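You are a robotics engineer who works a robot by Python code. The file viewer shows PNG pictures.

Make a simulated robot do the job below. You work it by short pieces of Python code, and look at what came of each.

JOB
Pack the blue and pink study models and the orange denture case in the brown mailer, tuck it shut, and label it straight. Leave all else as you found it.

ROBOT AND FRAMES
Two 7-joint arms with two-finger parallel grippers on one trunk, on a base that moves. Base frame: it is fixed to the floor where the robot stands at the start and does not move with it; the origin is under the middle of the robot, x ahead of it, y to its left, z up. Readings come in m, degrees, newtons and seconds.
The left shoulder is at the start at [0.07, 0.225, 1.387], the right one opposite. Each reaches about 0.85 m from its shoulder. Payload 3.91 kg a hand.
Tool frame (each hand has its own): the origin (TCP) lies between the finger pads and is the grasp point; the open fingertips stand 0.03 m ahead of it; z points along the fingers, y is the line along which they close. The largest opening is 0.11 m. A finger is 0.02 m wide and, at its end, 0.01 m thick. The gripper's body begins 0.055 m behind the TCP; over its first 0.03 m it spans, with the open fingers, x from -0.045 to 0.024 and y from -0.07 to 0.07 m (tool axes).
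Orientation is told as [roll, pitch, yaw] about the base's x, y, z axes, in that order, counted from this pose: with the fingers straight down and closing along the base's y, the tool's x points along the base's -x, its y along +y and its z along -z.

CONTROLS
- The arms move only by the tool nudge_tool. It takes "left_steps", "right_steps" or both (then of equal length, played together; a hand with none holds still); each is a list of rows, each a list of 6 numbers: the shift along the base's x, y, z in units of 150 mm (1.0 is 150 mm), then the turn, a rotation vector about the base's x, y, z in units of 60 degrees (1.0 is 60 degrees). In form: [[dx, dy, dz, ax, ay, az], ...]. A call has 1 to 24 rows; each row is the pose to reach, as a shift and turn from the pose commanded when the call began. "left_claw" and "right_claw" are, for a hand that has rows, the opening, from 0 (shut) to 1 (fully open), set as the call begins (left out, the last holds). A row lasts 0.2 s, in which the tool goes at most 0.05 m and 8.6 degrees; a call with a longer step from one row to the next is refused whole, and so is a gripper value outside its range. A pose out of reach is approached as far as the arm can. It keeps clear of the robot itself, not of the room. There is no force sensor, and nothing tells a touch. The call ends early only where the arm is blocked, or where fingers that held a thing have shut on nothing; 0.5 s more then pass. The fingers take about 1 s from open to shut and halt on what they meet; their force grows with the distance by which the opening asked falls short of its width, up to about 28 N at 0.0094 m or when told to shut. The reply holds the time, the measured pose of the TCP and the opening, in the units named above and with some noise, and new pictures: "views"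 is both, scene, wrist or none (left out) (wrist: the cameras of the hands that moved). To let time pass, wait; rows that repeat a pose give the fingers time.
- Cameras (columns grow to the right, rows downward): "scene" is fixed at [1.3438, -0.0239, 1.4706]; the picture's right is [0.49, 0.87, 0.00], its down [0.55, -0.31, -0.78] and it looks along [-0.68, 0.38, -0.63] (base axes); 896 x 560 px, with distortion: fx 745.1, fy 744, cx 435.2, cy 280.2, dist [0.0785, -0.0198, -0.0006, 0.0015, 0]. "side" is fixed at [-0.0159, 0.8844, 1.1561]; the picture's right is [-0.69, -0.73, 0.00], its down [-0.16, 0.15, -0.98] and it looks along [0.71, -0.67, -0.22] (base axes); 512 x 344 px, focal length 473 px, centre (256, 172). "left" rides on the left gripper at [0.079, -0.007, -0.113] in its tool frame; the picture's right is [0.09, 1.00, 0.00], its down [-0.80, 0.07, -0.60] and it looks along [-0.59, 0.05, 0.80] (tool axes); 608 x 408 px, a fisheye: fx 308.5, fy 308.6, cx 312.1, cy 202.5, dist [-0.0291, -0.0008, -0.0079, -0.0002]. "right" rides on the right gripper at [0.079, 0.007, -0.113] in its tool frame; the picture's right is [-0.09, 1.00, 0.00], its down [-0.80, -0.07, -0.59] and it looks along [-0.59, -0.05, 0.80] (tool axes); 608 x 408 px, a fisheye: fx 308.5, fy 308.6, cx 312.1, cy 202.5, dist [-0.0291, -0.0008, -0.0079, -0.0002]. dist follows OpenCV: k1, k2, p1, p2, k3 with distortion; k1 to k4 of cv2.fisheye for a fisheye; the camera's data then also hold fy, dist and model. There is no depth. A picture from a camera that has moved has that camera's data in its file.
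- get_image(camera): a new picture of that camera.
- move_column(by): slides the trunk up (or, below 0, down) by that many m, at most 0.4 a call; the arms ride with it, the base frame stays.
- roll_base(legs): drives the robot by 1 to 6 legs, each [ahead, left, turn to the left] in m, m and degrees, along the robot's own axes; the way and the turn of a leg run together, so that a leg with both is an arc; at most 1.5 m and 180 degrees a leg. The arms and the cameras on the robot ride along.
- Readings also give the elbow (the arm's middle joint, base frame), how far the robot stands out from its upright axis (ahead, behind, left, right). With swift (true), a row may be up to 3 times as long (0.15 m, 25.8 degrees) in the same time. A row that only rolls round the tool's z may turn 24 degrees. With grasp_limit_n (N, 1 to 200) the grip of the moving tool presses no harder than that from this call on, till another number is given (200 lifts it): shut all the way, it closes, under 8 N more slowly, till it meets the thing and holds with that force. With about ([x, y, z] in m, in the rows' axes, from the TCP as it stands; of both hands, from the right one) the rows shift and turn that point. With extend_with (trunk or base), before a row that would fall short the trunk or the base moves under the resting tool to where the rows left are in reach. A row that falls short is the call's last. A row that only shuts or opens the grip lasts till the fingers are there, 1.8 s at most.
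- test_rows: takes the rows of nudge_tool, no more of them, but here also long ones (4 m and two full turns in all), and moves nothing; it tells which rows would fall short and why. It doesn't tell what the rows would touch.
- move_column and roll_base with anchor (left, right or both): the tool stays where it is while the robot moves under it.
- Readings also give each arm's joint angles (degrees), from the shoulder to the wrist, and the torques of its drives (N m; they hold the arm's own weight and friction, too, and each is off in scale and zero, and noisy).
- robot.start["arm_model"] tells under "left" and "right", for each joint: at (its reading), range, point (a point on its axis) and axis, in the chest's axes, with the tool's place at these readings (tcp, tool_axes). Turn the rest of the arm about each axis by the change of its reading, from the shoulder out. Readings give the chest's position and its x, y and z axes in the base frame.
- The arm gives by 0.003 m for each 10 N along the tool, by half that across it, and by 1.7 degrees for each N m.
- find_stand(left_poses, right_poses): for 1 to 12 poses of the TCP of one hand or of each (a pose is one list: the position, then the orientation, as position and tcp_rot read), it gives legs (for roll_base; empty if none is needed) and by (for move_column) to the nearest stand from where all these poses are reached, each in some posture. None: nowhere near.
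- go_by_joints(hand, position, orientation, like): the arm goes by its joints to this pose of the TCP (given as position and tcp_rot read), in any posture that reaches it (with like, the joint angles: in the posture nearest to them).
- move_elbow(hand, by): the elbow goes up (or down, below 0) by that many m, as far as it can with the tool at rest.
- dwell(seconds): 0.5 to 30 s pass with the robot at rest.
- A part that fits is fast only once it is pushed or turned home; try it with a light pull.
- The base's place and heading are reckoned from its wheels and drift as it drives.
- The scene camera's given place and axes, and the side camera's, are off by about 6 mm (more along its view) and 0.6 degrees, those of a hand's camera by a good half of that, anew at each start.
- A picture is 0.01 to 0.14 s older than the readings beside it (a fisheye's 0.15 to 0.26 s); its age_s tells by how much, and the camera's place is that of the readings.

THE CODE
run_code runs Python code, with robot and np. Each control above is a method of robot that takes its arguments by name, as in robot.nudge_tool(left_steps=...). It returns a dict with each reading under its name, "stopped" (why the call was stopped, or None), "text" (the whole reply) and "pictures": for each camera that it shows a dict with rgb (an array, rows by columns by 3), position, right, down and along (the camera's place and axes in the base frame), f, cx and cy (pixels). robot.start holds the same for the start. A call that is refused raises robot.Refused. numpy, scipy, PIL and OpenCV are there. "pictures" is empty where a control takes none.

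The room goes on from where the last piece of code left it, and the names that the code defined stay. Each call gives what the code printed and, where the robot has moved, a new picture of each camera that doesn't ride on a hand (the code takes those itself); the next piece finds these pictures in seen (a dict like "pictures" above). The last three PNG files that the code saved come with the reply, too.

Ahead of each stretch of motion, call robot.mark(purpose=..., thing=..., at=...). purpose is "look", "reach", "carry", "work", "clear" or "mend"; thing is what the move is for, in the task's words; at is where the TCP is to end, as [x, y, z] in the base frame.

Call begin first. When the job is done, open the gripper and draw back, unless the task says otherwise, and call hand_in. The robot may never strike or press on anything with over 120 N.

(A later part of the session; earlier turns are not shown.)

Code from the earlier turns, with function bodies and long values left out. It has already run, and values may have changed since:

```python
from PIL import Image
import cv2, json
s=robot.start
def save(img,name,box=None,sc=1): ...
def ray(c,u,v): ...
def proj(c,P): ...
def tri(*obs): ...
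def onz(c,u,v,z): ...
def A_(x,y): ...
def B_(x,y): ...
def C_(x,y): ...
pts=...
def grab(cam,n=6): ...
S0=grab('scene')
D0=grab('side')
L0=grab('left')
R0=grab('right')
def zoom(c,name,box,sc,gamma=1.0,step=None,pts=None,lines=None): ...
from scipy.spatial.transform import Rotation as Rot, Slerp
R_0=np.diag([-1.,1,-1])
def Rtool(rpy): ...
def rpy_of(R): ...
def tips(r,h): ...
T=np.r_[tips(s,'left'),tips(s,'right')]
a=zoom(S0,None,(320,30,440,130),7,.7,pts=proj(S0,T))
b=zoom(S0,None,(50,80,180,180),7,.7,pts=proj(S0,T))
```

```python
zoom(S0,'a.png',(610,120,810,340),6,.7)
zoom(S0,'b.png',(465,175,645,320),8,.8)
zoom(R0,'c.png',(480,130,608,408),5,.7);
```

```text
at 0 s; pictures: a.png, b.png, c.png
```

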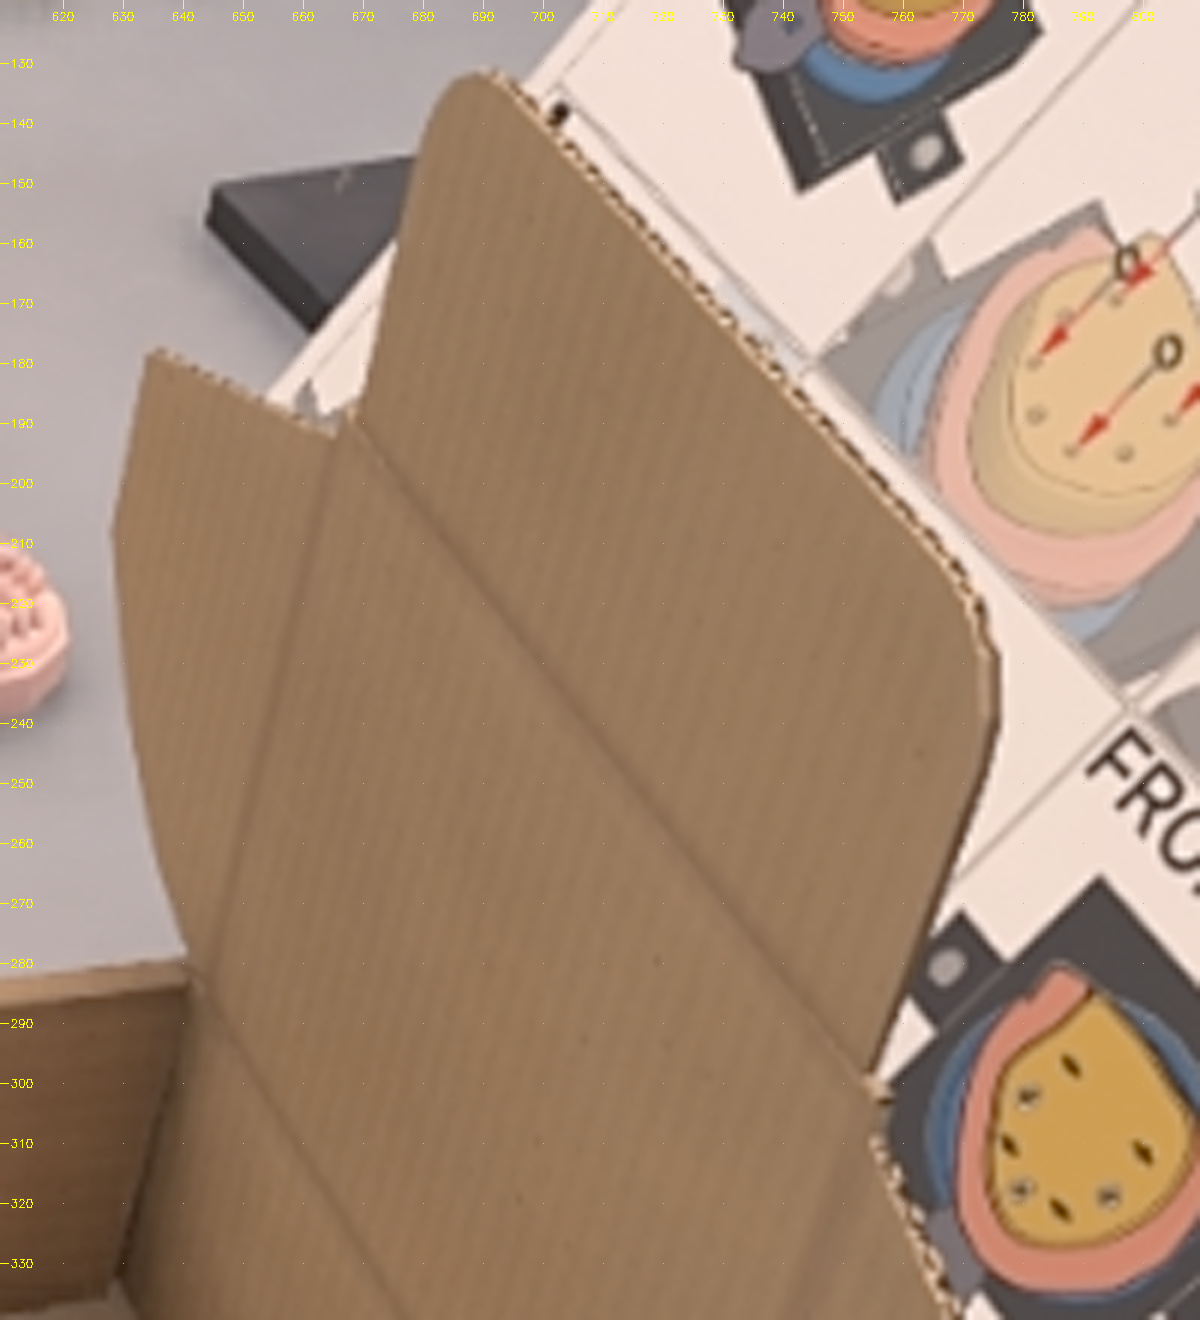

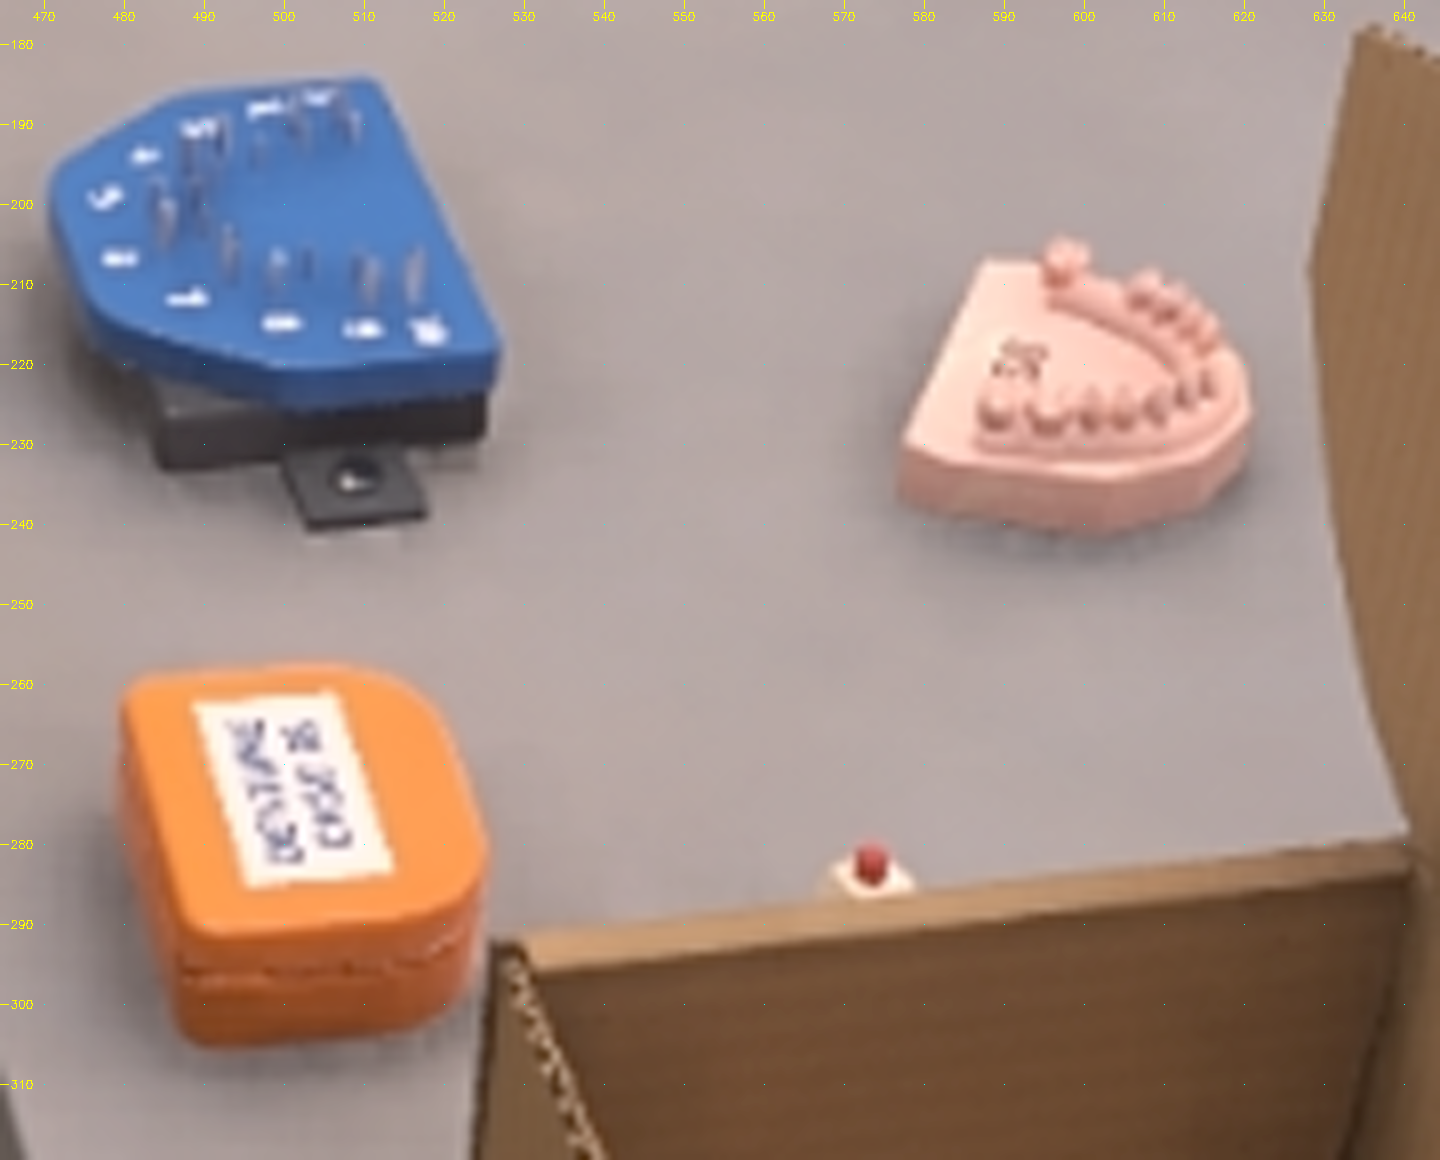

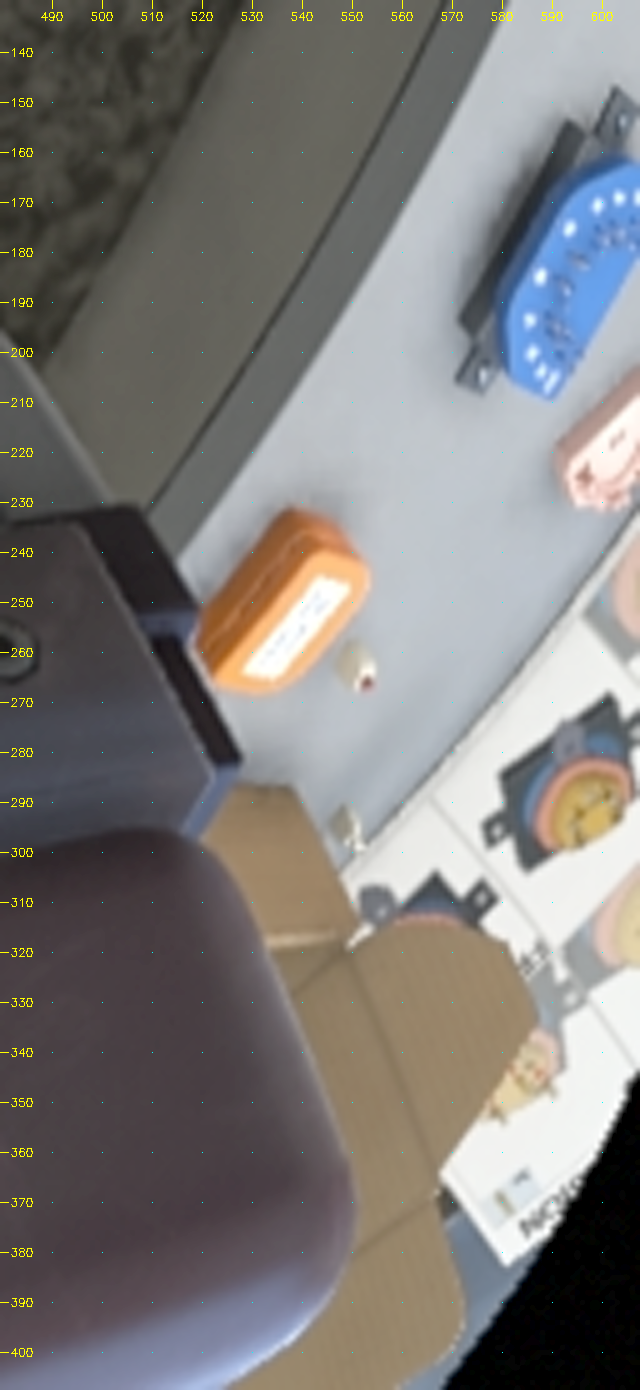

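```python
from scipy.optimize import least_squares
def Z(x0,y0,sc): return lambda X,Y:(x0+(X+.5)/sc-.5,y0+(Y+.5)/sc-.5)
a1=Z(425,50,6);b1=Z(510,270,5);c1=Z(40,160,7);a2=Z(610,120,6);b2=Z(465,175,8);c2=Z(480,130,5);l1=Z(130,0,3)
F={'red':dict(S=b2(872,862),D=c1(563,648),R=c2(366,683)),
'n1':dict(S=b2(318,97),D=c1(933,1037),L=l1(861,690)),
'n2':dict(S=b2(265,107),D=c1(990,1022),L=l1(837,685),R=c2(620,197)),
'n3':dict(S=b2(199,128),D=c1(1055,995),L=l1(799,682),R=c2(598,206)),
'n4':dict(S=b2(145,155),D=c1(1102,967),L=l1(763,686),R=c2(570,228)),
'n5':dict(S=b2(105,197),D=c1(1133,931),L=l1(721,703),R=c2(541,275)),
'n6':dict(S=b2(120,258),D=c1(1115,886),R=c2(531,320)),
'n7':dict(S=b2(187,298),D=c1(1048,864),R=c2(532,355)),
'n8':dict(S=b2(282,323),D=c1(962,856)),'n9':dict(S=b2(362,328),D=c1(900,858)),'n10':dict(S=b2(430,331),D=c1(836,865)),
'screwL':dict(D=c1(1040,1156),L=l1(841,614),R=c2(621,120)),'screwR':dict(S=b2(356,477),R=c2(482,372)),
'oFL':dict(S=b2(191,703),D=c1(1017,638)),'oBL':dict(S=b2(335,692),D=c1(918,651)),'oBR':dict(S=b2(394,872),D=c1(880,577)),'oFR':dict(S=b2(247,886),D=c1(977,567)),
'pR':dict(S=b2(903,440),D=c1(428,925)),'pL':dict(S=b2(985,260),D=c1(284,1078)),
'sl1':dict(S=a1(488,378),L=l1(1309,264)),'sl2':dict(S=a1(514,423),L=l1(1273,327)),'sl3':dict(S=a1(539,473),L=l1(1234,391)),
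'tb1':dict(S=a1(393,443),L=l1(1242,206)),'tb2':dict(S=a1(415,491),L=l1(1205,269)),'tb3':dict(S=a1(439,543),L=l1(1166,334)),
'scrI':dict(S=a1(278,345),L=l1(1281,35)),'tblk':dict(S=a1(678,437),L=l1(1336,330)),
'blueR':dict(S=a1(943,537),L=l1(1290,555)),
'boxTFL':dict(S=b1(83,113),D=c1(842,268)),'tboxFL':dict(S=b1(58,375),D=c1(853,558)),'boxTFR':dict(S=b1(374,826),D=c1(700,115)),
'tooth':dict(S=b1(1243,992),D=c1(143,340)),
}
def padc(r,h,sg,x):
    p=np.array(r[h+'_position']);R=Rtool(r[h+'_tcp_rot']);w=r[h+'_gripper_width']/2
    return p+R@np.array([x,sg*w,.03])
za=Z(320,30,7);zb=Z(50,80,7);zd=Z(260,110,6)
K=[('S',padc(s,'left',1,.01),za(653,437)),('S',padc(s,'left',1,-.01),za(692,468)),('S',padc(s,'left',-1,-.01),za(236,584)),
('S',padc(s,'right',1,-.01),zb(792,343)),('S',padc(s,'right',-1,-.01),zb(157,482)),
('D',padc(s,'left',1,.01),zd(241,818)),('D',padc(s,'left',-1,-.01),zd(499,675)),('D',padc(s,'left',-1,.01),zd(570,692)),
('D',padc(s,'right',1,.01),zd(1070,292)),('D',padc(s,'right',-1,-.01),zd(1177,238)),('D',padc(s,'right',-1,.01),zd(1234,245)),
('L',padc(s,'left',-1,.01),l1(243,411)),('L',padc(s,'left',1,.01),l1(855,457)),('L',padc(s,'left',1,-.01),l1(831,548))]
def adj(c,x):
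    c=dict(c);R=np.array([c['right'],c['down'],c['along']],float).T
    U,_,Vt=np.linalg.svd(R);R=U@Vt
    c['position']=np.array(c['position'])+R@x[:3]
    R2=R@Rot.from_rotvec(x[3:6]).as_matrix()
    c['right'],c['down'],c['along']=R2.T
    return c
C0=dict(S=S0,D=D0,L=L0,R=R0);names=list(F)
P0=np.array([tri(*[(C0[k],*uv) for k,uv in F[n].items()])[0] for n in names])
sig=dict(S=[.005,.005,.009]+[np.radians(.6)]*3,D=[.005,.005,.009]+[np.radians(.6)]*3,L=[.003]*3+[np.radians(.35)]*3,R=[.003]*3+[np.radians(.35)]*3)
def res(x):
    C={k:adj(C0[k],x[6*i:6*i+6]) for i,k in enumerate('SDLR')};zt=x[24];P=x[25:].reshape(-1,3);r=[]
    for i,k in enumerate('SDLR'): r+=list(x[6*i:6*i+6]/sig[k])
    for n,p in zip(names,P):
        for k,uv in F[n].items(): r+=list((proj(C[k],p)-uv)/.6)
        if n[:2]=='tb': r.append((p[2]-zt)/.001)
    for k,p,uv in K: r+=list((proj(C[k],p)-uv)/1.)
    return np.array(r)
o=least_squares(res,np.r_[np.zeros(24),.8,P0.ravel()],loss='soft_l1')
X0=o.x;print(o.cost,len(o.fun),'table',X0[24])
for i,k in enumerate('SDLR'): print(k,X0[6*i:6*i+3],np.degrees(X0[6*i+3:6*i+6]))
PW=dict(zip(names,X0[25:].reshape(-1,3)))
CA={k:adj(C0[k],X0[6*i:6*i+6]) for i,k in enumerate('SDLR')}
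for n in names: print(n,PW[n],{k:np.round(proj(CA[k],PW[n])-uv,1) for k,uv in F[n].items()})
for k,p,uv in K: print(k,np.round(proj(CA[k],p)-uv,1))
```

```text
73.38809584701525 211 table 0.8052170008546888
S [-0.0014 -0.006   0.0008] [-0.5218 -0.6939 -0.5539]
D [ 0.0027  0.0001 -0.0019] [ 0.0337 -0.4791 -0.2684]
L [-0.0007 -0.0026 -0.0037] [-1.0572  0.0127  0.0738]
R [-0.0006 -0.0051 -0.0035] [0.434  0.0389 0.1945]
red [0.7398 0.5181 0.821 ] {'S': array([-0.1, -0.4]), 'D': array([-0.1,  1.4]), 'R': array([-0.4,  1.4])}
n1 [0.4984 0.5608 0.8265] {'S': array([0.2, 0. ]), 'D': array([0.4, 0.1]), 'L': array([0. , 0.2])}
n2 [0.4961 0.5493 0.8262] {'S': array([-0. ,  0.1]), 'D': array([0.1, 0.3]), 'L': array([-0.1, -0.2]), 'R': array([1.5, 2.9])}
n3 [0.4961 0.5334 0.826 ] {'S': array([-0.2,  0.2]), 'D': array([0.2, 0.5]), 'L': array([0., 0.]), 'R': array([1.8, 1.3])}
n4 [0.5    0.5191 0.8262] {'S': array([0.1, 0.2]), 'D': array([0.1, 0.2]), 'L': array([-0.3,  0.6]), 'R': array([ 3.1, -1.1])}
n5 [0.5096 0.5042 0.8261] {'S': array([0.1, 0.5]), 'D': array([-0. , -0.2]), 'L': array([-0.2,  0.3]), 'R': array([ 3.1, -5.7])}
n6 [0.5293 0.4954 0.8273] {'S': array([-0., -0.]), 'D': array([-0.4, -0.7]), 'R': array([-0.4, -4.7])}
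n7 [0.5471 0.5001 0.8274] {'S': array([ 0.3, -0.2]), 'D': array([-0.1, -0.6]), 'R': array([-2.4, -3.5])}
n8 [0.5624 0.5118 0.8267] {'S': array([0.2, 0. ]), 'D': array([ 0.2, -0. ])}
n9 [0.571  0.5234 0.8269] {'S': array([-0.3, -0. ]), 'D': array([-0.3, -0. ])}
n10 [0.5778 0.5349 0.8265] {'S': array([ 0.1, -0. ]), 'D': array([0.1, 0. ])}
screwL [0.4759 0.5513 0.8065] {'D': array([0.5, 0. ]), 'L': array([ 0.7, -0.1]), 'R': array([-1.2,  3.2])}
screwR [0.5825 0.5172 0.802 ] {'S': array([ 0.1, -0.3]), 'R': array([-0.6, -0.1])}
oFL [0.6556 0.4336 0.8286] {'S': array([0., 0.]), 'D': array([ 0., -0.])}
oBL [0.6651 0.4573 0.8288] {'S': array([0.1, 0. ]), 'D': array([0.1, 0. ])}
oBR [0.7128 0.4384 0.8302] {'S': array([ 0.1, -0. ]), 'D': array([0.2, 0. ])}
oFR [0.7033 0.4147 0.8296] {'S': array([-0.2, -0. ]), 'D': array([-0.3,  0. ])}
pR [0.6359 0.6036 0.8139] {'S': array([-0.,  0.]), 'D': array([-0., -0.])}
pL [0.5942 0.654  0.8135] {'S': array([-0.3,  0.1]), 'D': array([-0.3, -0.1])}
sl1 [0.2839 0.7006 0.8256] {'S': array([-0.1,  0.1]), 'L': array([0.1, 0. ])}
sl2 [0.3139 0.6904 0.8261] {'S': array([-0.2,  0.3]), 'L': array([0.3, 0.1])}
sl3 [0.3438 0.6803 0.8263] {'S': array([-0.1,  0.1]), 'L': array([0.1, 0. ])}
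tb1 [0.2749 0.6734 0.8058] {'S': array([0.2, 0.3]), 'L': array([-0. , -0.2])}
tb2 [0.3049 0.6627 0.8059] {'S': array([0.2, 0.4]), 'L': array([-0. , -0.2])}
tb3 [0.335  0.6528 0.8059] {'S': array([0.4, 0.1]), 'L': array([-0.1, -0.2])}
scrI [0.199  0.6767 0.806 ] {'S': array([ 0.3, -0.3]), 'L': array([-0.2, -0. ])}
tblk [0.3076 0.7572 0.8035] {'S': array([-0.3, -0.7]), 'L': array([0. , 0.3])}
blueR [0.416  0.7773 0.8139] {'S': array([ 0. , -0.1]), 'L': array([-0.1, -0. ])}
boxTFL [0.7934 0.3982 0.8919] {'S': array([-0.,  0.]), 'D': array([-0.1, -0. ])}
tboxFL [0.7936 0.3986 0.804 ] {'S': array([-0. , -0.1]), 'D': array([-0.1, -0.6])}
boxTFR [0.998  0.3285 0.8907] {'S': array([ 0.1, -0. ]), 'D': array([0.4, 0.1])}
tooth [1.0776 0.4979 0.826 ] {'S': array([-0.1,  0. ]), 'D': array([-0.1, -0.1])}
S [-0.9 -0.7]
S [-0.7 -0.1]
S [ 0.7 -1.3]
S [-0.5  0.5]
S [-0.1 -0.2]
D [ 0.3 -0.4]
D [-0.6 -0.4]
D [-0.6  0.2]
D [ 0.3 -0. ]
D [-0.4  0.2]
D [0.3 0.4]
L [ 0.4 -0.3]
L [ 0.2 -0. ]
L [-0.5 -0.2]
at 0 s; pictures: none, as the robot has not moved
```

```python
for n in ['n2','n3','n4','n5','n6','n7']: F[n].pop('R',None)
for n in ['boxTFL','tboxFL','boxTFR']: F.pop(n,None)
names=list(F);P0=np.array([PW[n] for n in names])
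BO=[('S',(0,0,1),b1(83,113)),('S',(0,0,0),b1(58,375)),('S',(1,0,1),b1(374,826)),('S',(1,0,0),b1(327,1089)),('S',(1,1,0),b1(981,1001)),('S',(1,1,1),b1(1086,729)),
('D',(0,0,1),c1(842,268)),('D',(0,0,0),c1(853,558)),('D',(1,0,1),c1(700,115)),('D',(0,1,0),c1(341,633)),('D',(0,1,1),c1(315,324))]
def boxpt(b,q,zt):
    c,s_=np.cos(b[2]),np.sin(b[2]);u=q[0]*b[3];v=q[1]*b[4]
    return np.array([b[0]+c*u-s_*v,b[1]+s_*u+c*v,zt+q[2]*b[5]])
def res(x):
    C={k:adj(C0[k],x[6*i:6*i+6]) for i,k in enumerate('SDLR')};zt=x[24];b=x[25:31];P=x[31:].reshape(-1,3);r=[]
    for i,k in enumerate('SDLR'): r+=list(x[6*i:6*i+6]/sig[k])
    for n,p in zip(names,P):
        for k,uv in F[n].items(): r+=list((proj(C[k],p)-uv)/.6)
        if n=='tblk': r.append((p[2]-zt)/.001)
    r.append((P[names.index('screwL')][2]-P[names.index('scrI')][2])/.001)
    for k,p,uv in K: r+=list((proj(C[k],p)-uv)/1.)
    for k,q,uv in BO: r+=list((proj(C[k],boxpt(b,q,zt))-uv)/.7)
    return np.array(r)
o=least_squares(res,np.r_[X0[:25],.793,.398,-.33,.217,.14,.088,P0.ravel()],loss='soft_l1')
X0=o.x;print(o.cost,len(o.fun),'table',X0[24],'box',X0[25:31],np.degrees(X0[27]))
for i,k in enumerate('SDLR'): print(k,X0[6*i:6*i+3],np.degrees(X0[6*i+3:6*i+6]))
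PW=dict(zip(names,X0[31:].reshape(-1,3)))
CA={k:adj(C0[k],X0[6*i:6*i+6]) for i,k in enumerate('SDLR')}
zt=X0[24];bx=X0[25:31]
for k,q,uv in BO: print(k,q,np.round(proj(CA[k],boxpt(bx,q,zt))-uv,1))
SC=CA['S'];DC=CA['D']
eu=np.array([np.cos(bx[2]),np.sin(bx[2]),0]);ev=np.array([-eu[1],eu[0],0]);ez=np.array([0,0,1.])
O=boxpt(bx,(.5,1,1),zt)
def tob(P): return (np.array(P)-O)@np.array([eu,ev,ez]).T
print('O',O)
for n in names: print(n,PW[n],tob(PW[n]))
# table edge
for uv in [(541,559),(470,310),(430,190),(388,58)]: print('edge',tob(onz(SC,*uv,zt)))
for uv in [c1(1259,795),c1(850,315)]: print('edgeD',tob(onz(DC,*uv,zt)))
for uv in [l1(520,697),l1(910,0)]: print('edgeL',tob(onz(CA['L'],*uv,zt)))
print('robot',tob([0,0,0]))
zoom(D0,'a.png',(0,80,130,260),7,.7)
# top-down mosaic
def ortho(c,z,ur,vr,ppm=1000):
    U,V=np.meshgrid(np.arange(ur[0],ur[1],1/ppm),np.arange(vr[1],vr[0],-1/ppm))
    P=O+U[...,None]*eu+V[...,None]*ev;P[...,2]=z
    m=proj(c,P.reshape(-1,3)).reshape(*U.shape,2).astype(np.float32)
    return cv2.remap(c['rgb'],m[...,0],m[...,1],cv2.INTER_CUBIC)
im=ortho(SC,zt,(-1.,.4),(-.3,.5))
for u in np.arange(-1,.41,.1): cv2.putText(im,'%.1f'%u,(int((u+1)*1000),795),0,.4,(255,255,0)); cv2.line(im,(int((u+1)*1000+.5),770),(int((u+1)*1000+.5),800),(255,255,0))
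for v in np.arange(-.3,.5,.1): cv2.putText(im,'-%.1f'%v,(0,int((.5-v)*1000)+4),0,.4,(255,255,0))
save(im,'b.png')
```

```text
12.849518578618696 206 table 0.8023472595306657 box [ 0.7924  0.3977 -0.3297  0.2168  0.1445  0.0879] -18.889779259781836
S [-0.0024 -0.0022  0.0022] [-0.3197 -0.6911 -0.4438]
D [ 0.0018  0.0003 -0.0006] [-0.0031 -0.3895 -0.3622]
L [-0.0007 -0.0021 -0.0035] [-0.876   0.0545  0.1091]
R [ 0.     -0.0002  0.0004] [ 0.0699 -0.0492 -0.0132]
S (0, 0, 1) [-0. -0.]
S (0, 0, 0) [-0.2  0. ]
S (1, 0, 1) [ 0.6 -0.8]
S (1, 0, 0) [-0.2  0.7]
S (1, 1, 0) [ 0.4 -0. ]
S (1, 1, 1) [-0.8  0.1]
D (0, 0, 1) [-0.1  0.4]
D (0, 0, 0) [ 0.1 -0.2]
D (1, 0, 1) [ 0.3 -0.3]
D (0, 1, 0) [-0.3 -0.4]
D (0, 1, 1) [-0.   0.5]
O [0.9417 0.4993 0.8902]
red [0.7414 0.5156 0.8218] [-0.1948 -0.0495 -0.0685]
n1 [0.4977 0.5606 0.8263] [-0.4399 -0.0858 -0.0639]
n2 [0.4954 0.5492 0.8264] [-0.4384 -0.0973 -0.0638]
n3 [0.4955 0.5333 0.8263] [-0.4332 -0.1124 -0.064 ]
n4 [0.4986 0.5191 0.8262] [-0.4257 -0.1247 -0.0641]
n5 [0.5081 0.5043 0.8262] [-0.4118 -0.1357 -0.064 ]
n6 [0.5275 0.4954 0.8262] [-0.3906 -0.1378 -0.064 ]
n7 [0.5457 0.4998 0.8263] [-0.3748 -0.1278 -0.0639]
n8 [0.5617 0.5114 0.8263] [-0.3635 -0.1116 -0.064 ]
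n9 [0.5703 0.5229 0.8265] [-0.3591 -0.098  -0.0638]
n10 [0.5771 0.5344 0.8261] [-0.3563 -0.0849 -0.0641]
screwL [0.4761 0.5508 0.8059] [-0.4572 -0.102  -0.0843]
screwR [0.5867 0.5129 0.8056] [-0.3403 -0.1021 -0.0847]
oFL [0.6549 0.433  0.828 ] [-0.2499 -0.1556 -0.0622]
oBL [0.6644 0.4567 0.8281] [-0.2485 -0.1302 -0.0622]
oBR [0.7121 0.4376 0.8294] [-0.1973 -0.1327 -0.0609]
oFR [0.7026 0.414  0.8288] [-0.1986 -0.1581 -0.0614]
pR [0.6352 0.6029 0.8133] [-0.3235 -0.0012 -0.0769]
pL [0.5935 0.6533 0.813 ] [-0.3793  0.033  -0.0773]
sl1 [0.2836 0.7003 0.8263] [-0.6877 -0.0229 -0.0639]
sl2 [0.3135 0.6901 0.8267] [-0.6561 -0.0229 -0.0635]
sl3 [0.3434 0.68   0.8268] [-0.6246 -0.0228 -0.0634]
tb1 [0.2747 0.6725 0.8074] [-0.6871 -0.0521 -0.0828]
tb2 [0.3046 0.6618 0.8075] [-0.6554 -0.0526 -0.0827]
tb3 [0.3346 0.652  0.8072] [-0.6239 -0.0521 -0.0831]
scrI [0.1984 0.6772 0.8063] [-0.7609 -0.0724 -0.0839]
tblk [0.3069 0.7582 0.8025] [-0.6844  0.0394 -0.0878]
blueR [0.4155 0.777  0.8142] [-0.5878  0.0924 -0.0761]
tooth [1.0768 0.4964 0.8242] [ 0.1288  0.041  -0.066 ]
edge [ 0.1795 -0.2017 -0.0879]
edge [-0.1845 -0.1949 -0.0879]
edge [-0.488  -0.1992 -0.0879]
edge [-1.0293 -0.2028 -0.0879]
edgeD [-0.311  -0.1994 -0.0879]
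edgeD [ 0.1369 -0.1994 -0.0879]
edgeL [-0.363  -0.2007 -0.0879]
edgeL [-0.6665 -0.2023 -0.0879]
robot [-0.7293 -0.7773 -0.8902]
at 0 s; pictures: a.png, b.png
```

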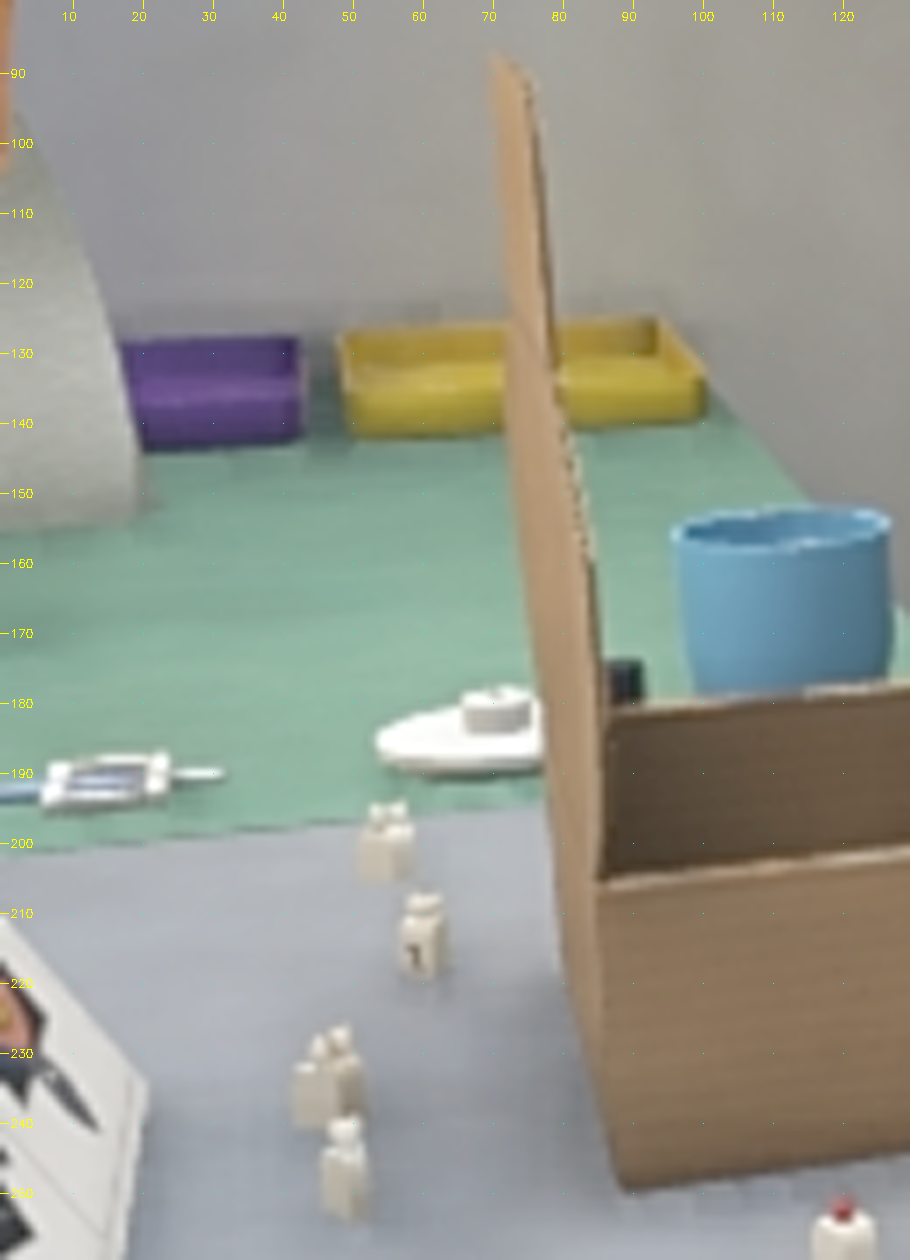

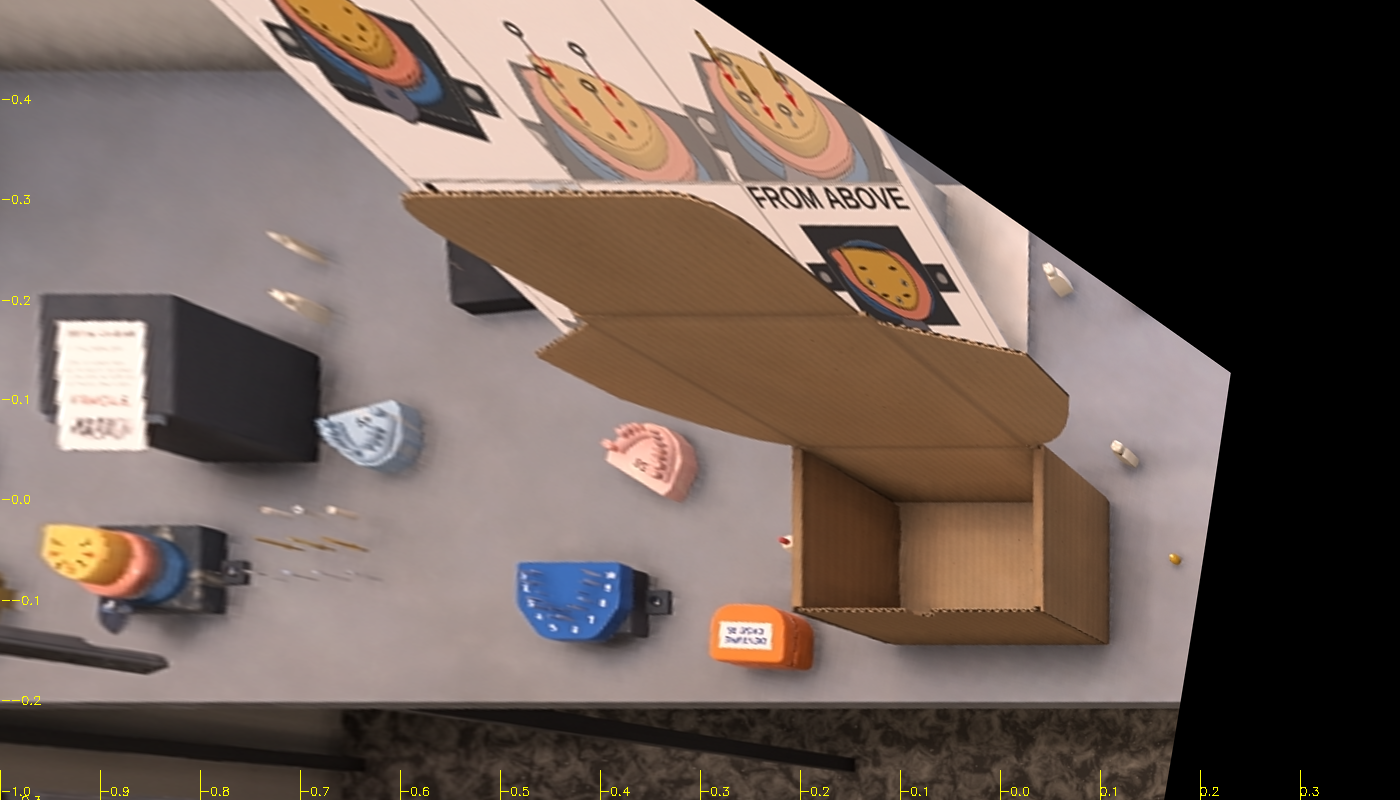

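```python
d2=Z(0,80,7)
def frb(q): return O+np.array(q,float)@np.array([eu,ev,ez])
def onplane(c,u,v,p0,n):
    o,d=ray(c,u,v);return o+d*np.dot(p0-o,n)/np.dot(d,n)
print('wingL tip top',tob(tri((SC,*a2(148,350)),(DC,*d2(596,570)))[0]))
print('flap top R',tob(tri((SC,*a2(960,565)),(DC,*d2(493,55)))[0]))
print('crease L',tob(tri((SC,*a2(350,415)),(CA['R'],*c2(436,1212)))[0]))
for lean in [0,2,3]:
    a=np.radians(lean);n=ev*np.cos(a)-ez*np.sin(a);p0=frb([0,-.003,0])
    print('lean',lean)
    for k,uv in dict(hingeL=a2(205,992),hingeR=b1(1045,682),crL=a2(350,418),crR=a2(872,1085),wLroot=a2(333,440),wLtop=a2(147,354),wLlow=a2(111,535),wRroot=b1(1224,200),wRtop=b1(1418,634),wRlow=b1(1346,793),wRc1=b1(1270,802),wRc2=b1(1200,793),wRc3=b1(1140,770),wRc4=b1(1090,735),ftop1=a2(520,100),ftop2=a2(930,545),fR=a2(990,720),fL=a2(420,150)).items():
        print(' ',k,tob(onplane(SC,*uv,p0,n)))
print('rim');
for k,uv in dict(inBL=b1(655,71),inFL=b1(110,136),inBR=b1(1045,702),inFR=b1(392,797),n1=b1(206,392),n2=b1(236,472),frontin=b1(165,265),frontout=b1(150,268)).items(): print(k,tob(onz(SC,*uv,O[2])))
print('floor',tob(onz(SC,*b1(822,724),zt+.003)),tob(onz(SC,*b1(400,352),zt+.003)))
# dispenser
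pb=onz(SC,*a1(1003,411),zt);print('disp BR',tob(pb),'FR',tob(onz(SC,*a1(678,437),zt)),'FL',tob(onz(SC,*a1(584,278),zt)))
pt=onplane(SC,*a1(1037,198),pb,eu);print('top',pt,tob(pt), tob(onplane(SC,*a1(1037,198),pb,ev)))
for uv in [(515,100),(862,69),(936,172),(578,205),(917,45),(604,70),(693,228),(582,80),(665,218)]: print('label',tob(onz(SC,*a1(*uv),pt[2]+.001)))
print('poster',tob(onz(DC,*d2(148,1100),zt)),tob(onz(DC,6,338,zt)),tob(onz(SC,793,397,zt)))
print('poster topL',tob(tri((SC,779,35),(CA['L'],568,399))[0]))
def orthog(c,z,ur,vr,ppm,step=.02):
    im=np.ascontiguousarray(ortho(c,z,ur,vr,ppm))
    for u in np.arange(np.ceil(ur[0]/step)*step,ur[1],step):
        X=int((u-ur[0])*ppm+.5);cv2.putText(im,'%.2f'%u,(X-15,im.shape[0]-12),0,.35,(255,255,0))
        for v in np.arange(np.ceil(vr[0]/step)*step,vr[1],step):
            Y=int((vr[1]-v)*ppm+.5);cv2.circle(im,(X,Y),1,(0,255,0),-1)
    for v in np.arange(np.ceil(vr[0]/step)*step,vr[1],step):
        Y=int((vr[1]-v)*ppm+.5);cv2.putText(im,'%.2f'%v,(0,Y+4),0,.35,(255,255,0))
    return im
save(np.hstack([orthog(SC,.8135,(-.68,-.56),(0,.12),4000),orthog(SC,.8135,(-.40,-.28),(-.02,.10),4000),orthog(SC,.8287,(-.28,-.16),(-.2,-.08),4000)[:480]]),'a.png')
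save(np.hstack([orthog(CA['L'],.8135,(-.68,-.56),(0,.12),4000),orthog(DC,.8135,(-.40,-.28),(-.02,.10),4000),orthog(DC,.8287,(-.28,-.16),(-.2,-.08),4000)[:480]]),'b.png')
```

```text
wingL tip top [-0.1775 -0.0015  0.1016]
flap top R [0.0713 0.0005 0.2163]
crease L [-0.089  -0.004   0.1471]
lean 0
  hingeL [-0.0952 -0.003   0.0021]
  hingeR [ 0.0976 -0.003   0.0024]
  crL [-0.0915 -0.003   0.1398]
  crR [ 0.0957 -0.003   0.1409]
  wLroot [-0.0955 -0.003   0.1326]
  wLtop [-0.173  -0.003   0.1039]
  wLlow [-0.1728 -0.003   0.0608]
  wRroot [ 0.0991 -0.003   0.133 ]
  wRtop [ 0.1772 -0.003   0.1052]
  wRlow [ 0.177  -0.003   0.0641]
  wRc1 [ 0.1624 -0.003   0.0439]
  wRc2 [ 0.1463 -0.003   0.027 ]
  wRc3 [ 0.1302 -0.003   0.0142]
  wRc4 [ 0.1145 -0.003   0.006 ]
  ftop1 [-0.0629 -0.003   0.2188]
  ftop2 [ 0.069 -0.003  0.219]
  fR [ 0.0928 -0.003   0.2056]
  fL [-0.0897 -0.003   0.195 ]
lean 2
  hingeL [-0.0953 -0.0029  0.002 ]
  hingeR [ 0.0975 -0.0029  0.0023]
  crL [-0.0998  0.0017  0.1342]
  crR [0.0898 0.0017 0.1352]
  wLroot [-0.1034  0.0014  0.1272]
  wLtop [-0.1798  0.0005  0.0994]
  wLlow [-0.1768 -0.001   0.0579]
  wRroot [0.0936 0.0015 0.1275]
  wRtop [0.1737 0.0005 0.1006]
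  wRlow [ 0.1748 -0.0009  0.061 ]
  wRc1 [ 0.1609 -0.0015  0.0417]
  wRc2 [ 0.1454 -0.0021  0.0256]
  wRc3 [ 0.1297 -0.0025  0.0135]
  wRc4 [ 0.1143 -0.0028  0.0057]
  ftop1 [-0.0753  0.0044  0.2115]
  ftop2 [0.0593 0.0044 0.2117]
  fR [0.0841 0.0039 0.1985]
  fL [-0.1012  0.0036  0.188 ]
lean 3
  hingeL [-0.0953 -0.0029  0.0019]
  hingeR [ 0.0975 -0.0029  0.0022]
  crL [-0.1036  0.0039  0.1315]
  crR [0.0871 0.0039 0.1325]
  wLroot [-0.1071  0.0035  0.1246]
  wLtop [-0.1831  0.0021  0.0972]
  wLlow [-0.1787 -0.      0.0565]
  wRroot [0.091  0.0035 0.1249]
  wRtop [0.172  0.0022 0.0984]
  wRlow [0.1738 0.0001 0.0596]
  wRc1 [ 0.1601 -0.0009  0.0407]
  wRc2 [ 0.1449 -0.0017  0.025 ]
  wRc3 [ 0.1294 -0.0023  0.0132]
  wRc4 [ 0.1142 -0.0027  0.0056]
  ftop1 [-0.0812  0.0079  0.208 ]
  ftop2 [0.0547 0.0079 0.2082]
  fR [0.08   0.0072 0.1951]
  fL [-0.1067  0.0067  0.1847]
rim
inBL [-0.1002 -0.0046  0.    ]
inFL [-0.0991 -0.1404  0.    ]
inBR [ 0.1007 -0.0039  0.    ]
inFR [ 0.103  -0.1396  0.    ]
n1 [-0.0117 -0.1428  0.    ]
n2 [ 0.0129 -0.1435  0.    ]
frontin [-0.0531 -0.1402  0.    ]
frontout [-0.0527 -0.1438  0.    ]
floor [ 0.0337 -0.0033 -0.0849] [-0.099  -0.0574 -0.0849]
disp BR [-0.6823  0.1444 -0.0879] FR [-0.6844  0.0392 -0.0879] FL [-0.7981  0.0387 -0.0879]
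top [0.3431 0.8573 0.8734] [-0.6823  0.1449 -0.0168] [-0.681   0.1444 -0.0162]
label [-0.7799  0.0056 -0.0158]
label [-0.782   0.1207 -0.0158]
label [-0.7038  0.1199 -0.0158]
label [-0.7018  0.0059 -0.0158]
label [-0.7967  0.1437 -0.0158]
label [-0.797   0.0393 -0.0158]
label [-0.6799  0.0359 -0.0158]
label [-0.7908  0.0304 -0.0158]
label [-0.6881  0.0295 -0.0158]
poster [ 0.0209  0.1225 -0.0879] [-0.3871  0.126  -0.0879] [ 0.0282  0.1439 -0.0879]
poster topL [-0.3873  0.2736  0.1751]
at 0 s; pictures: a.png, b.png
```

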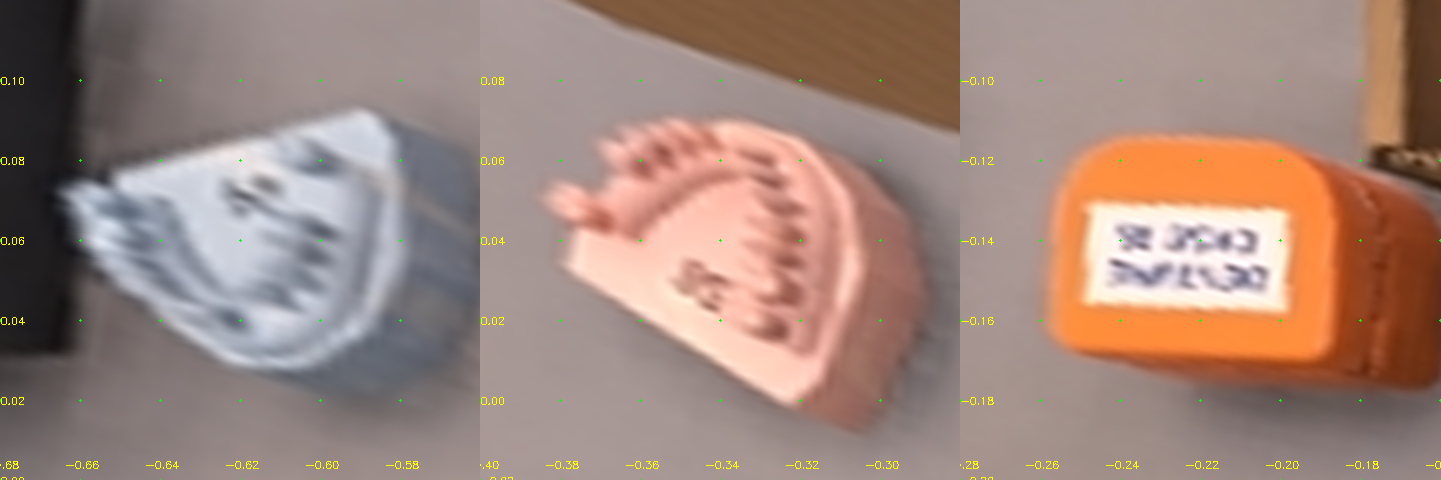

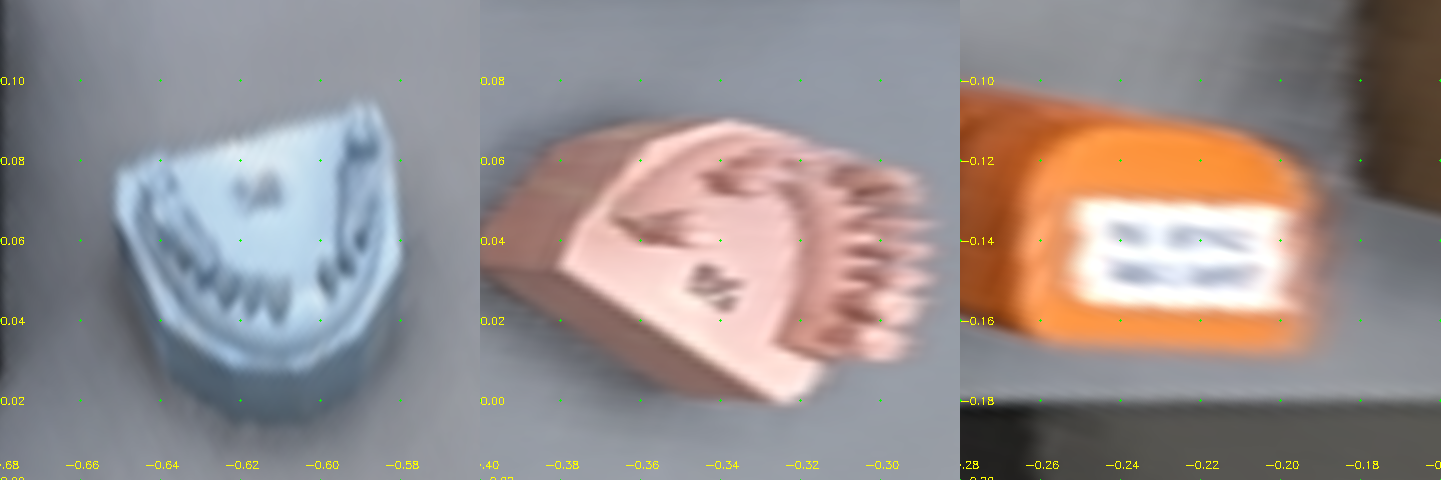

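```python
AM=s['arm_model']
def rv(a,t):
    a=np.asarray(a,float);a=a/np.linalg.norm(a);Kx=np.array([[0,-a[2],a[1]],[a[2],0,-a[0]],[-a[1],a[0],0]])
    return np.eye(3)+np.sin(t)*Kx+(1-np.cos(t))*Kx@Kx
def rd(a,deg): return rv(a,np.radians(deg))
def fk(h,q):
    m=AM[h];R=np.eye(3);p=np.zeros(3);ax=[];pt=[]
    for i in range(7):
        a=np.array(m['axis'][i]);c=np.array(m['point'][i]);ax.append(R@a);pt.append(R@c+p)
        Ri=rd(a,q[i]-m['at'][i]);p=R@(c-Ri@c)+p;R=R@Ri
    return R@np.array(m['tcp'])+p,R@np.array(m['tool_axes']).T,np.array(ax),np.array(pt)
def ik(h,p,R,q0=None,it=120):
    m=AM[h];lo,hi=np.array(m['range']).T;q=np.array(m['at'] if q0 is None else q0,float)
    for k in range(it):
        pp,RR,ax,pt=fk(h,q);e=np.r_[p-pp,.3*Rot.from_matrix(R@RR.T).as_rotvec()]
        J=np.r_[np.cross(ax,pp-pt).T,.3*ax.T];Ji=J.T@np.linalg.inv(J@J.T+2e-4*np.eye(6))
        g=(np.exp(-(q-lo)/12)-np.exp(-(hi-q)/12))*.25*(k<it-15)
        dq=Ji@e+(np.eye(7)-Ji@J)@g;dq*=min(1,.25/(abs(dq).max()+1e-9))
        q=np.clip(q+np.degrees(dq),lo,hi)
    return q,np.linalg.norm(e),np.minimum(q-lo,hi-q).min()
def fr(z,x):
    z=np.array(z,float);z/=np.linalg.norm(z);x=np.array(x,float);x-=z*(x@z);x/=np.linalg.norm(x)
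    return np.c_[x,np.cross(z,x),z]
U_,V_,Z_=np.eye(3)
def dn(xdeg): return fr([0,0,-1],[np.cos(np.radians(xdeg)),np.sin(np.radians(xdeg)),0])
HG=np.array([0,-.0015,.002])
def wingpose(sg,phi,dl,beta=45,w=.071,s_=.096):
    b=np.radians(beta)
    R=fr([-sg*np.sin(b),0,-np.cos(b)],[sg*np.cos(b),0,-np.sin(b)])
    Q=rd(Z_,-sg*phi);p=np.array([sg*.097,0,0])+Q@np.array([sg*w,0,s_-.002]);R=Q@R
    Q=rd(U_,dl);return HG+Q@p,Q@R
KP={'left':dict(blue=([-.613,.056,-.055],dn(14)),blue2=([-.613,.056,-.055],dn(-166)),pink=([-.337,.041,-.055],dn(-31)),plR=([.05,-.087,-.052],dn(-90)),plRup=([.05,-.087,.06],dn(-90)),plL=([-.05,-.087,-.052],dn(-90)),
 w0=wingpose(-1,0,0),w45=wingpose(-1,45,0),w90=wingpose(-1,92,0),wl=wingpose(-1,92,45),
 lab=([-.74,-.005,-.011],rd(U_,-10)@fr(V_,U_)),lab2=([-.74,-.005,-.011],rd(U_,-10)@fr(V_,-U_)),labp=([0,-.14,.02],rd(U_,-15)@fr(V_,U_)),labp2=([0,-.14,.02],rd(U_,-15)@fr(V_,-U_))),
 'right':dict(ora=([-.222,-.15,-.054],rd(U_,10)@dn(-90)),orap=([0,-.044,-.05],rd(U_,10)@dn(-90)),pink=([-.337,.041,-.055],dn(-31)),pink2=([-.337,.041,-.055],dn(149)),w0=wingpose(1,0,0),w45=wingpose(1,45,0),w90=wingpose(1,92,0),wl=wingpose(1,92,45),
 f0=([.03,-.13,.19],rd(U_,26)@dn(0)),f1=([.03,-.11,.085],rd(U_,26)@dn(0)))}
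def tochest(p,R,st):
    Q=rd(Z_,-(90+st[3]));return Q@(np.array(p)-np.array([st[0],st[1],st[2]-O[2]])),Q@R
for st in [(-.2,-.55,1.30,0),(-.15,-.52,1.25,0),(-.05,-.58,1.30,0)]:
    print(st)
    for h in KP:
        for k,(p,R) in KP[h].items():
            q,e,mg=ik(h,*tochest(p,R,st));print('  ',h,k,np.round(q),'err %.3f margin %.0f'%(e,mg))
print('legs',tob(onz(SC,423,335,0)),tob(onz(SC,380,148,0)),tob(onz(CA['R'],378,207,0)),tob(onz(CA['L'],262,216,0)))
```

```text
(-0.2, -0.55, 1.3, 0)
   left blue [ 43.  10.  16.  37.  21. -81.  65.] err 0.000 margin 33
   left blue2 [ 41.  15.  14.  38. -15. -82. -81.] err 0.000 margin 33
   left pink [ 31.  -6.  -9.  57.  11. -88.  59.] err 0.000 margin 17
   left plR [ 43. -23. -36.  23. -14. -77.  64.] err 0.197 margin 0
   left plRup [ 38. -23. -35.  47. -10. -97.  58.] err 0.172 margin 0
   left plL [ 29. -22. -36.  51. -24. -86.  65.] err 0.000 margin 1
   left w0 [  34.  -23.    4.   70.   72. -110. -148.] err 0.061 margin 0
   left w45 [ 17.  11. -31. 105. -49. -57.  45.] err 0.000 margin 34
   left w90 [ 44.   7. -82.  97.  15. -91.  68.] err 0.000 margin 24
   left wl [ -7. -15. -58.  67.  62.  18.   7.] err 0.000 margin 8
   left lab [ 69.  14. 138.  64.  19. -81. -65.] err 0.000 margin 9
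   left lab2 [ -0.  25.  30.  61. -35.  15. -81.] err 0.000 margin 48
   left labp [  4. -23. -75.  52.  75. -10. 100.] err 0.041 margin 0
   left labp2 [  59.  -22. -125.   69.  -11.  -96.   43.] err 0.000 margin 1
   right ora [  6.   4. -45.  95.   2. -89.  43.] err 0.000 margin 26
   right orap [  5.   1.  -3.  92.  -8. -87.  11.] err 0.000 margin 24
   right pink [ 52. -23. -20.  16.   0. -73. -24.] err 0.124 margin 0
   right pink2 [ 60. -23. -17.   2.  -0. -66. 156.] err 0.092 margin 0
   right w0 [  47.    1.   54.   63.   -0. -115. -123.] err 0.066 margin 0
   right w45 [  28.  -15.   46.  102.   40. -114. -123.] err 0.000 margin 1
   right w90 [-15.  22.  13. 125. -43. -59.  53.] err 0.000 margin 19
   right wl [-24.  44. -35. 102.  51.   9.  38.] err 0.000 margin 33
   right f0 [  -1.   11.   -6.  139.   19. -112.  -97.] err 0.000 margin 3
   right f1 [-11.   2.  -3. 128.  11. -91. -98.] err 0.000 margin 16
(-0.15, -0.52, 1.25, 0)
   left blue [ 40.  14.  15.  49.  36. -91.  48.] err 0.000 margin 24
   left blue2 [ 36.  17.  23.  53. -18. -92. -86.] err 0.000 margin 23
   left pink [  25.   -0.  -11.   75.   26. -100.   43.] err 0.000 margin 15
   left plR [ 27. -23. -41.  56. -10. -94.  57.] err 0.054 margin 0
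   left plRup [  33.  -23.  -48.   67.   23. -111.   32.] err 0.065 margin 0
   left plL [  18.  -14.  -44.   78.   17. -101.   29.] err 0.000 margin 9
   left w0 [  25.  -23.    2.   92.   46. -115. -123.] err 0.046 margin 0
   left w45 [-10. -23. -18. 122.  18. -83. -59.] err 0.037 margin 0
   left w90 [ 42.  16. -75. 114.   5. -99.  73.] err 0.000 margin 16
   left wl [-17.  -5. -57.  92.  56.  16.  -5.] err 0.000 margin 18
   left lab [ 70.  18. 126.  67.  36. -86. -70.] err 0.000 margin 21
   left lab2 [ -4.  30.  38.  65. -42.  13. -76.] err 0.000 margin 42
   left labp [-13. -18. -67.  83.  67.   1.  78.] err 0.000 margin 5
   left labp2 [  62.  -11. -117.   91.  -24. -107.   49.] err 0.000 margin 8
   right ora [ 10.   1. -55.  99.   9. -98.  47.] err 0.000 margin 17
   right orap [  3.   3. -16. 103.  11. -96.   5.] err 0.000 margin 19
   right pink [ 60. -23. -19.   8.  -2. -74. -17.] err 0.182 margin 0
   right pink2 [ 60. -23. -19.   8.  -2. -74. 163.] err 0.182 margin 0
   right w0 [  44.   -8.   49.   84.    3. -115. -121.] err 0.132 margin 0
   right w45 [  19.  -19.   35.  118.   39. -115. -111.] err 0.023 margin 0
   right w90 [-18.  -2.   8. 138. -18. -75.  13.] err 0.000 margin 6
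   right wl [-30.  43. -37. 116.  54.   5.  27.] err 0.000 margin 28
   right f0 [   7.   11.  -15.  144.    9. -115.  -80.] err 0.052 margin 0
   right f1 [  -8.   15.  -16.  137.   13. -100.  -81.] err 0.000 margin 7
(-0.05, -0.58, 1.3, 0)
   left blue [ 62.  29.  14.   2.   0. -66.  73.] err 0.057 margin 0
   left blue2 [  62.   29.   14.    2.    0.  -66. -107.] err 0.057 margin 0
   left pink [ 39.   2.   5.  45.  17. -84.  37.] err 0.000 margin 25
   left plR [ 28. -18. -31.  56. -18. -88.  53.] err 0.000 margin 5
   left plRup [  30.  -18.  -39.   71.   21. -106.   21.] err 0.000 margin 5
   left plL [ 18.  -9. -28.  74.  10. -94.  20.] err 0.000 margin 14
   left w0 [  37.  -20.   24.   74.   36. -115. -132.] err 0.002 margin 0
   left w45 [  18.  -23.   11.  105.   79.  -89. -135.] err 0.114 margin 0
   left w90 [ 28.  27. -65. 112.  32. -81.  38.] err 0.000 margin 32
   left wl [-13.   5. -45.  91.  48.  13.   7.] err 0.000 margin 28
   left lab [ 50.  37. 135.  16.   1. -62. -36.] err 0.030 margin 12
   left lab2 [ 29.  49. -32.  18.   2.  46. -33.] err 0.028 margin 16
   left labp [ -9.  -3. -57.  90.  58.  -6.  87.] err 0.000 margin 20
   left labp2 [  69.   -0. -126.   93.  -34.  -98.   70.] err 0.000 margin 17
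   right ora [ 25. -17. -52.  61. -18. -83.  72.] err 0.000 margin 6
   right orap [ 19.  -2. -23.  76. -13. -85.  37.] err 0.000 margin 21
   right pink [ 52. -22. -25.  16.   0. -74. -14.] err 0.296 margin 1
   right pink2 [ 60. -23. -22.   2.  -0. -67. 167.] err 0.268 margin 0
   right w0 [  42.  -15.   40.   72.   14. -115. -123.] err 0.026 margin 0
   right w45 [  20.  -23.   20.  104.   71. -102. -131.] err 0.002 margin 0
   right w90 [  7.  33. -35. 121.   1. -73.  47.] err 0.000 margin 23
   right wl [  83.    6. -147.  103.  -20. -109.  172.] err 0.080 margin 0
   right f0 [  16.   10.  -34.  126.    8. -113.  -63.] err 0.000 margin 2
   right f1 [  6.  10. -28. 116. -11. -94. -49.] err 0.000 margin 21
legs [-0.9794 -0.1428 -0.8902] [-2.0646 -0.1427 -0.8902] [ 0.3039 -0.1394 -0.8902] [ 0.3126 -0.1421 -0.8902]
at 0 s; pictures: none, as the robot has not moved
```

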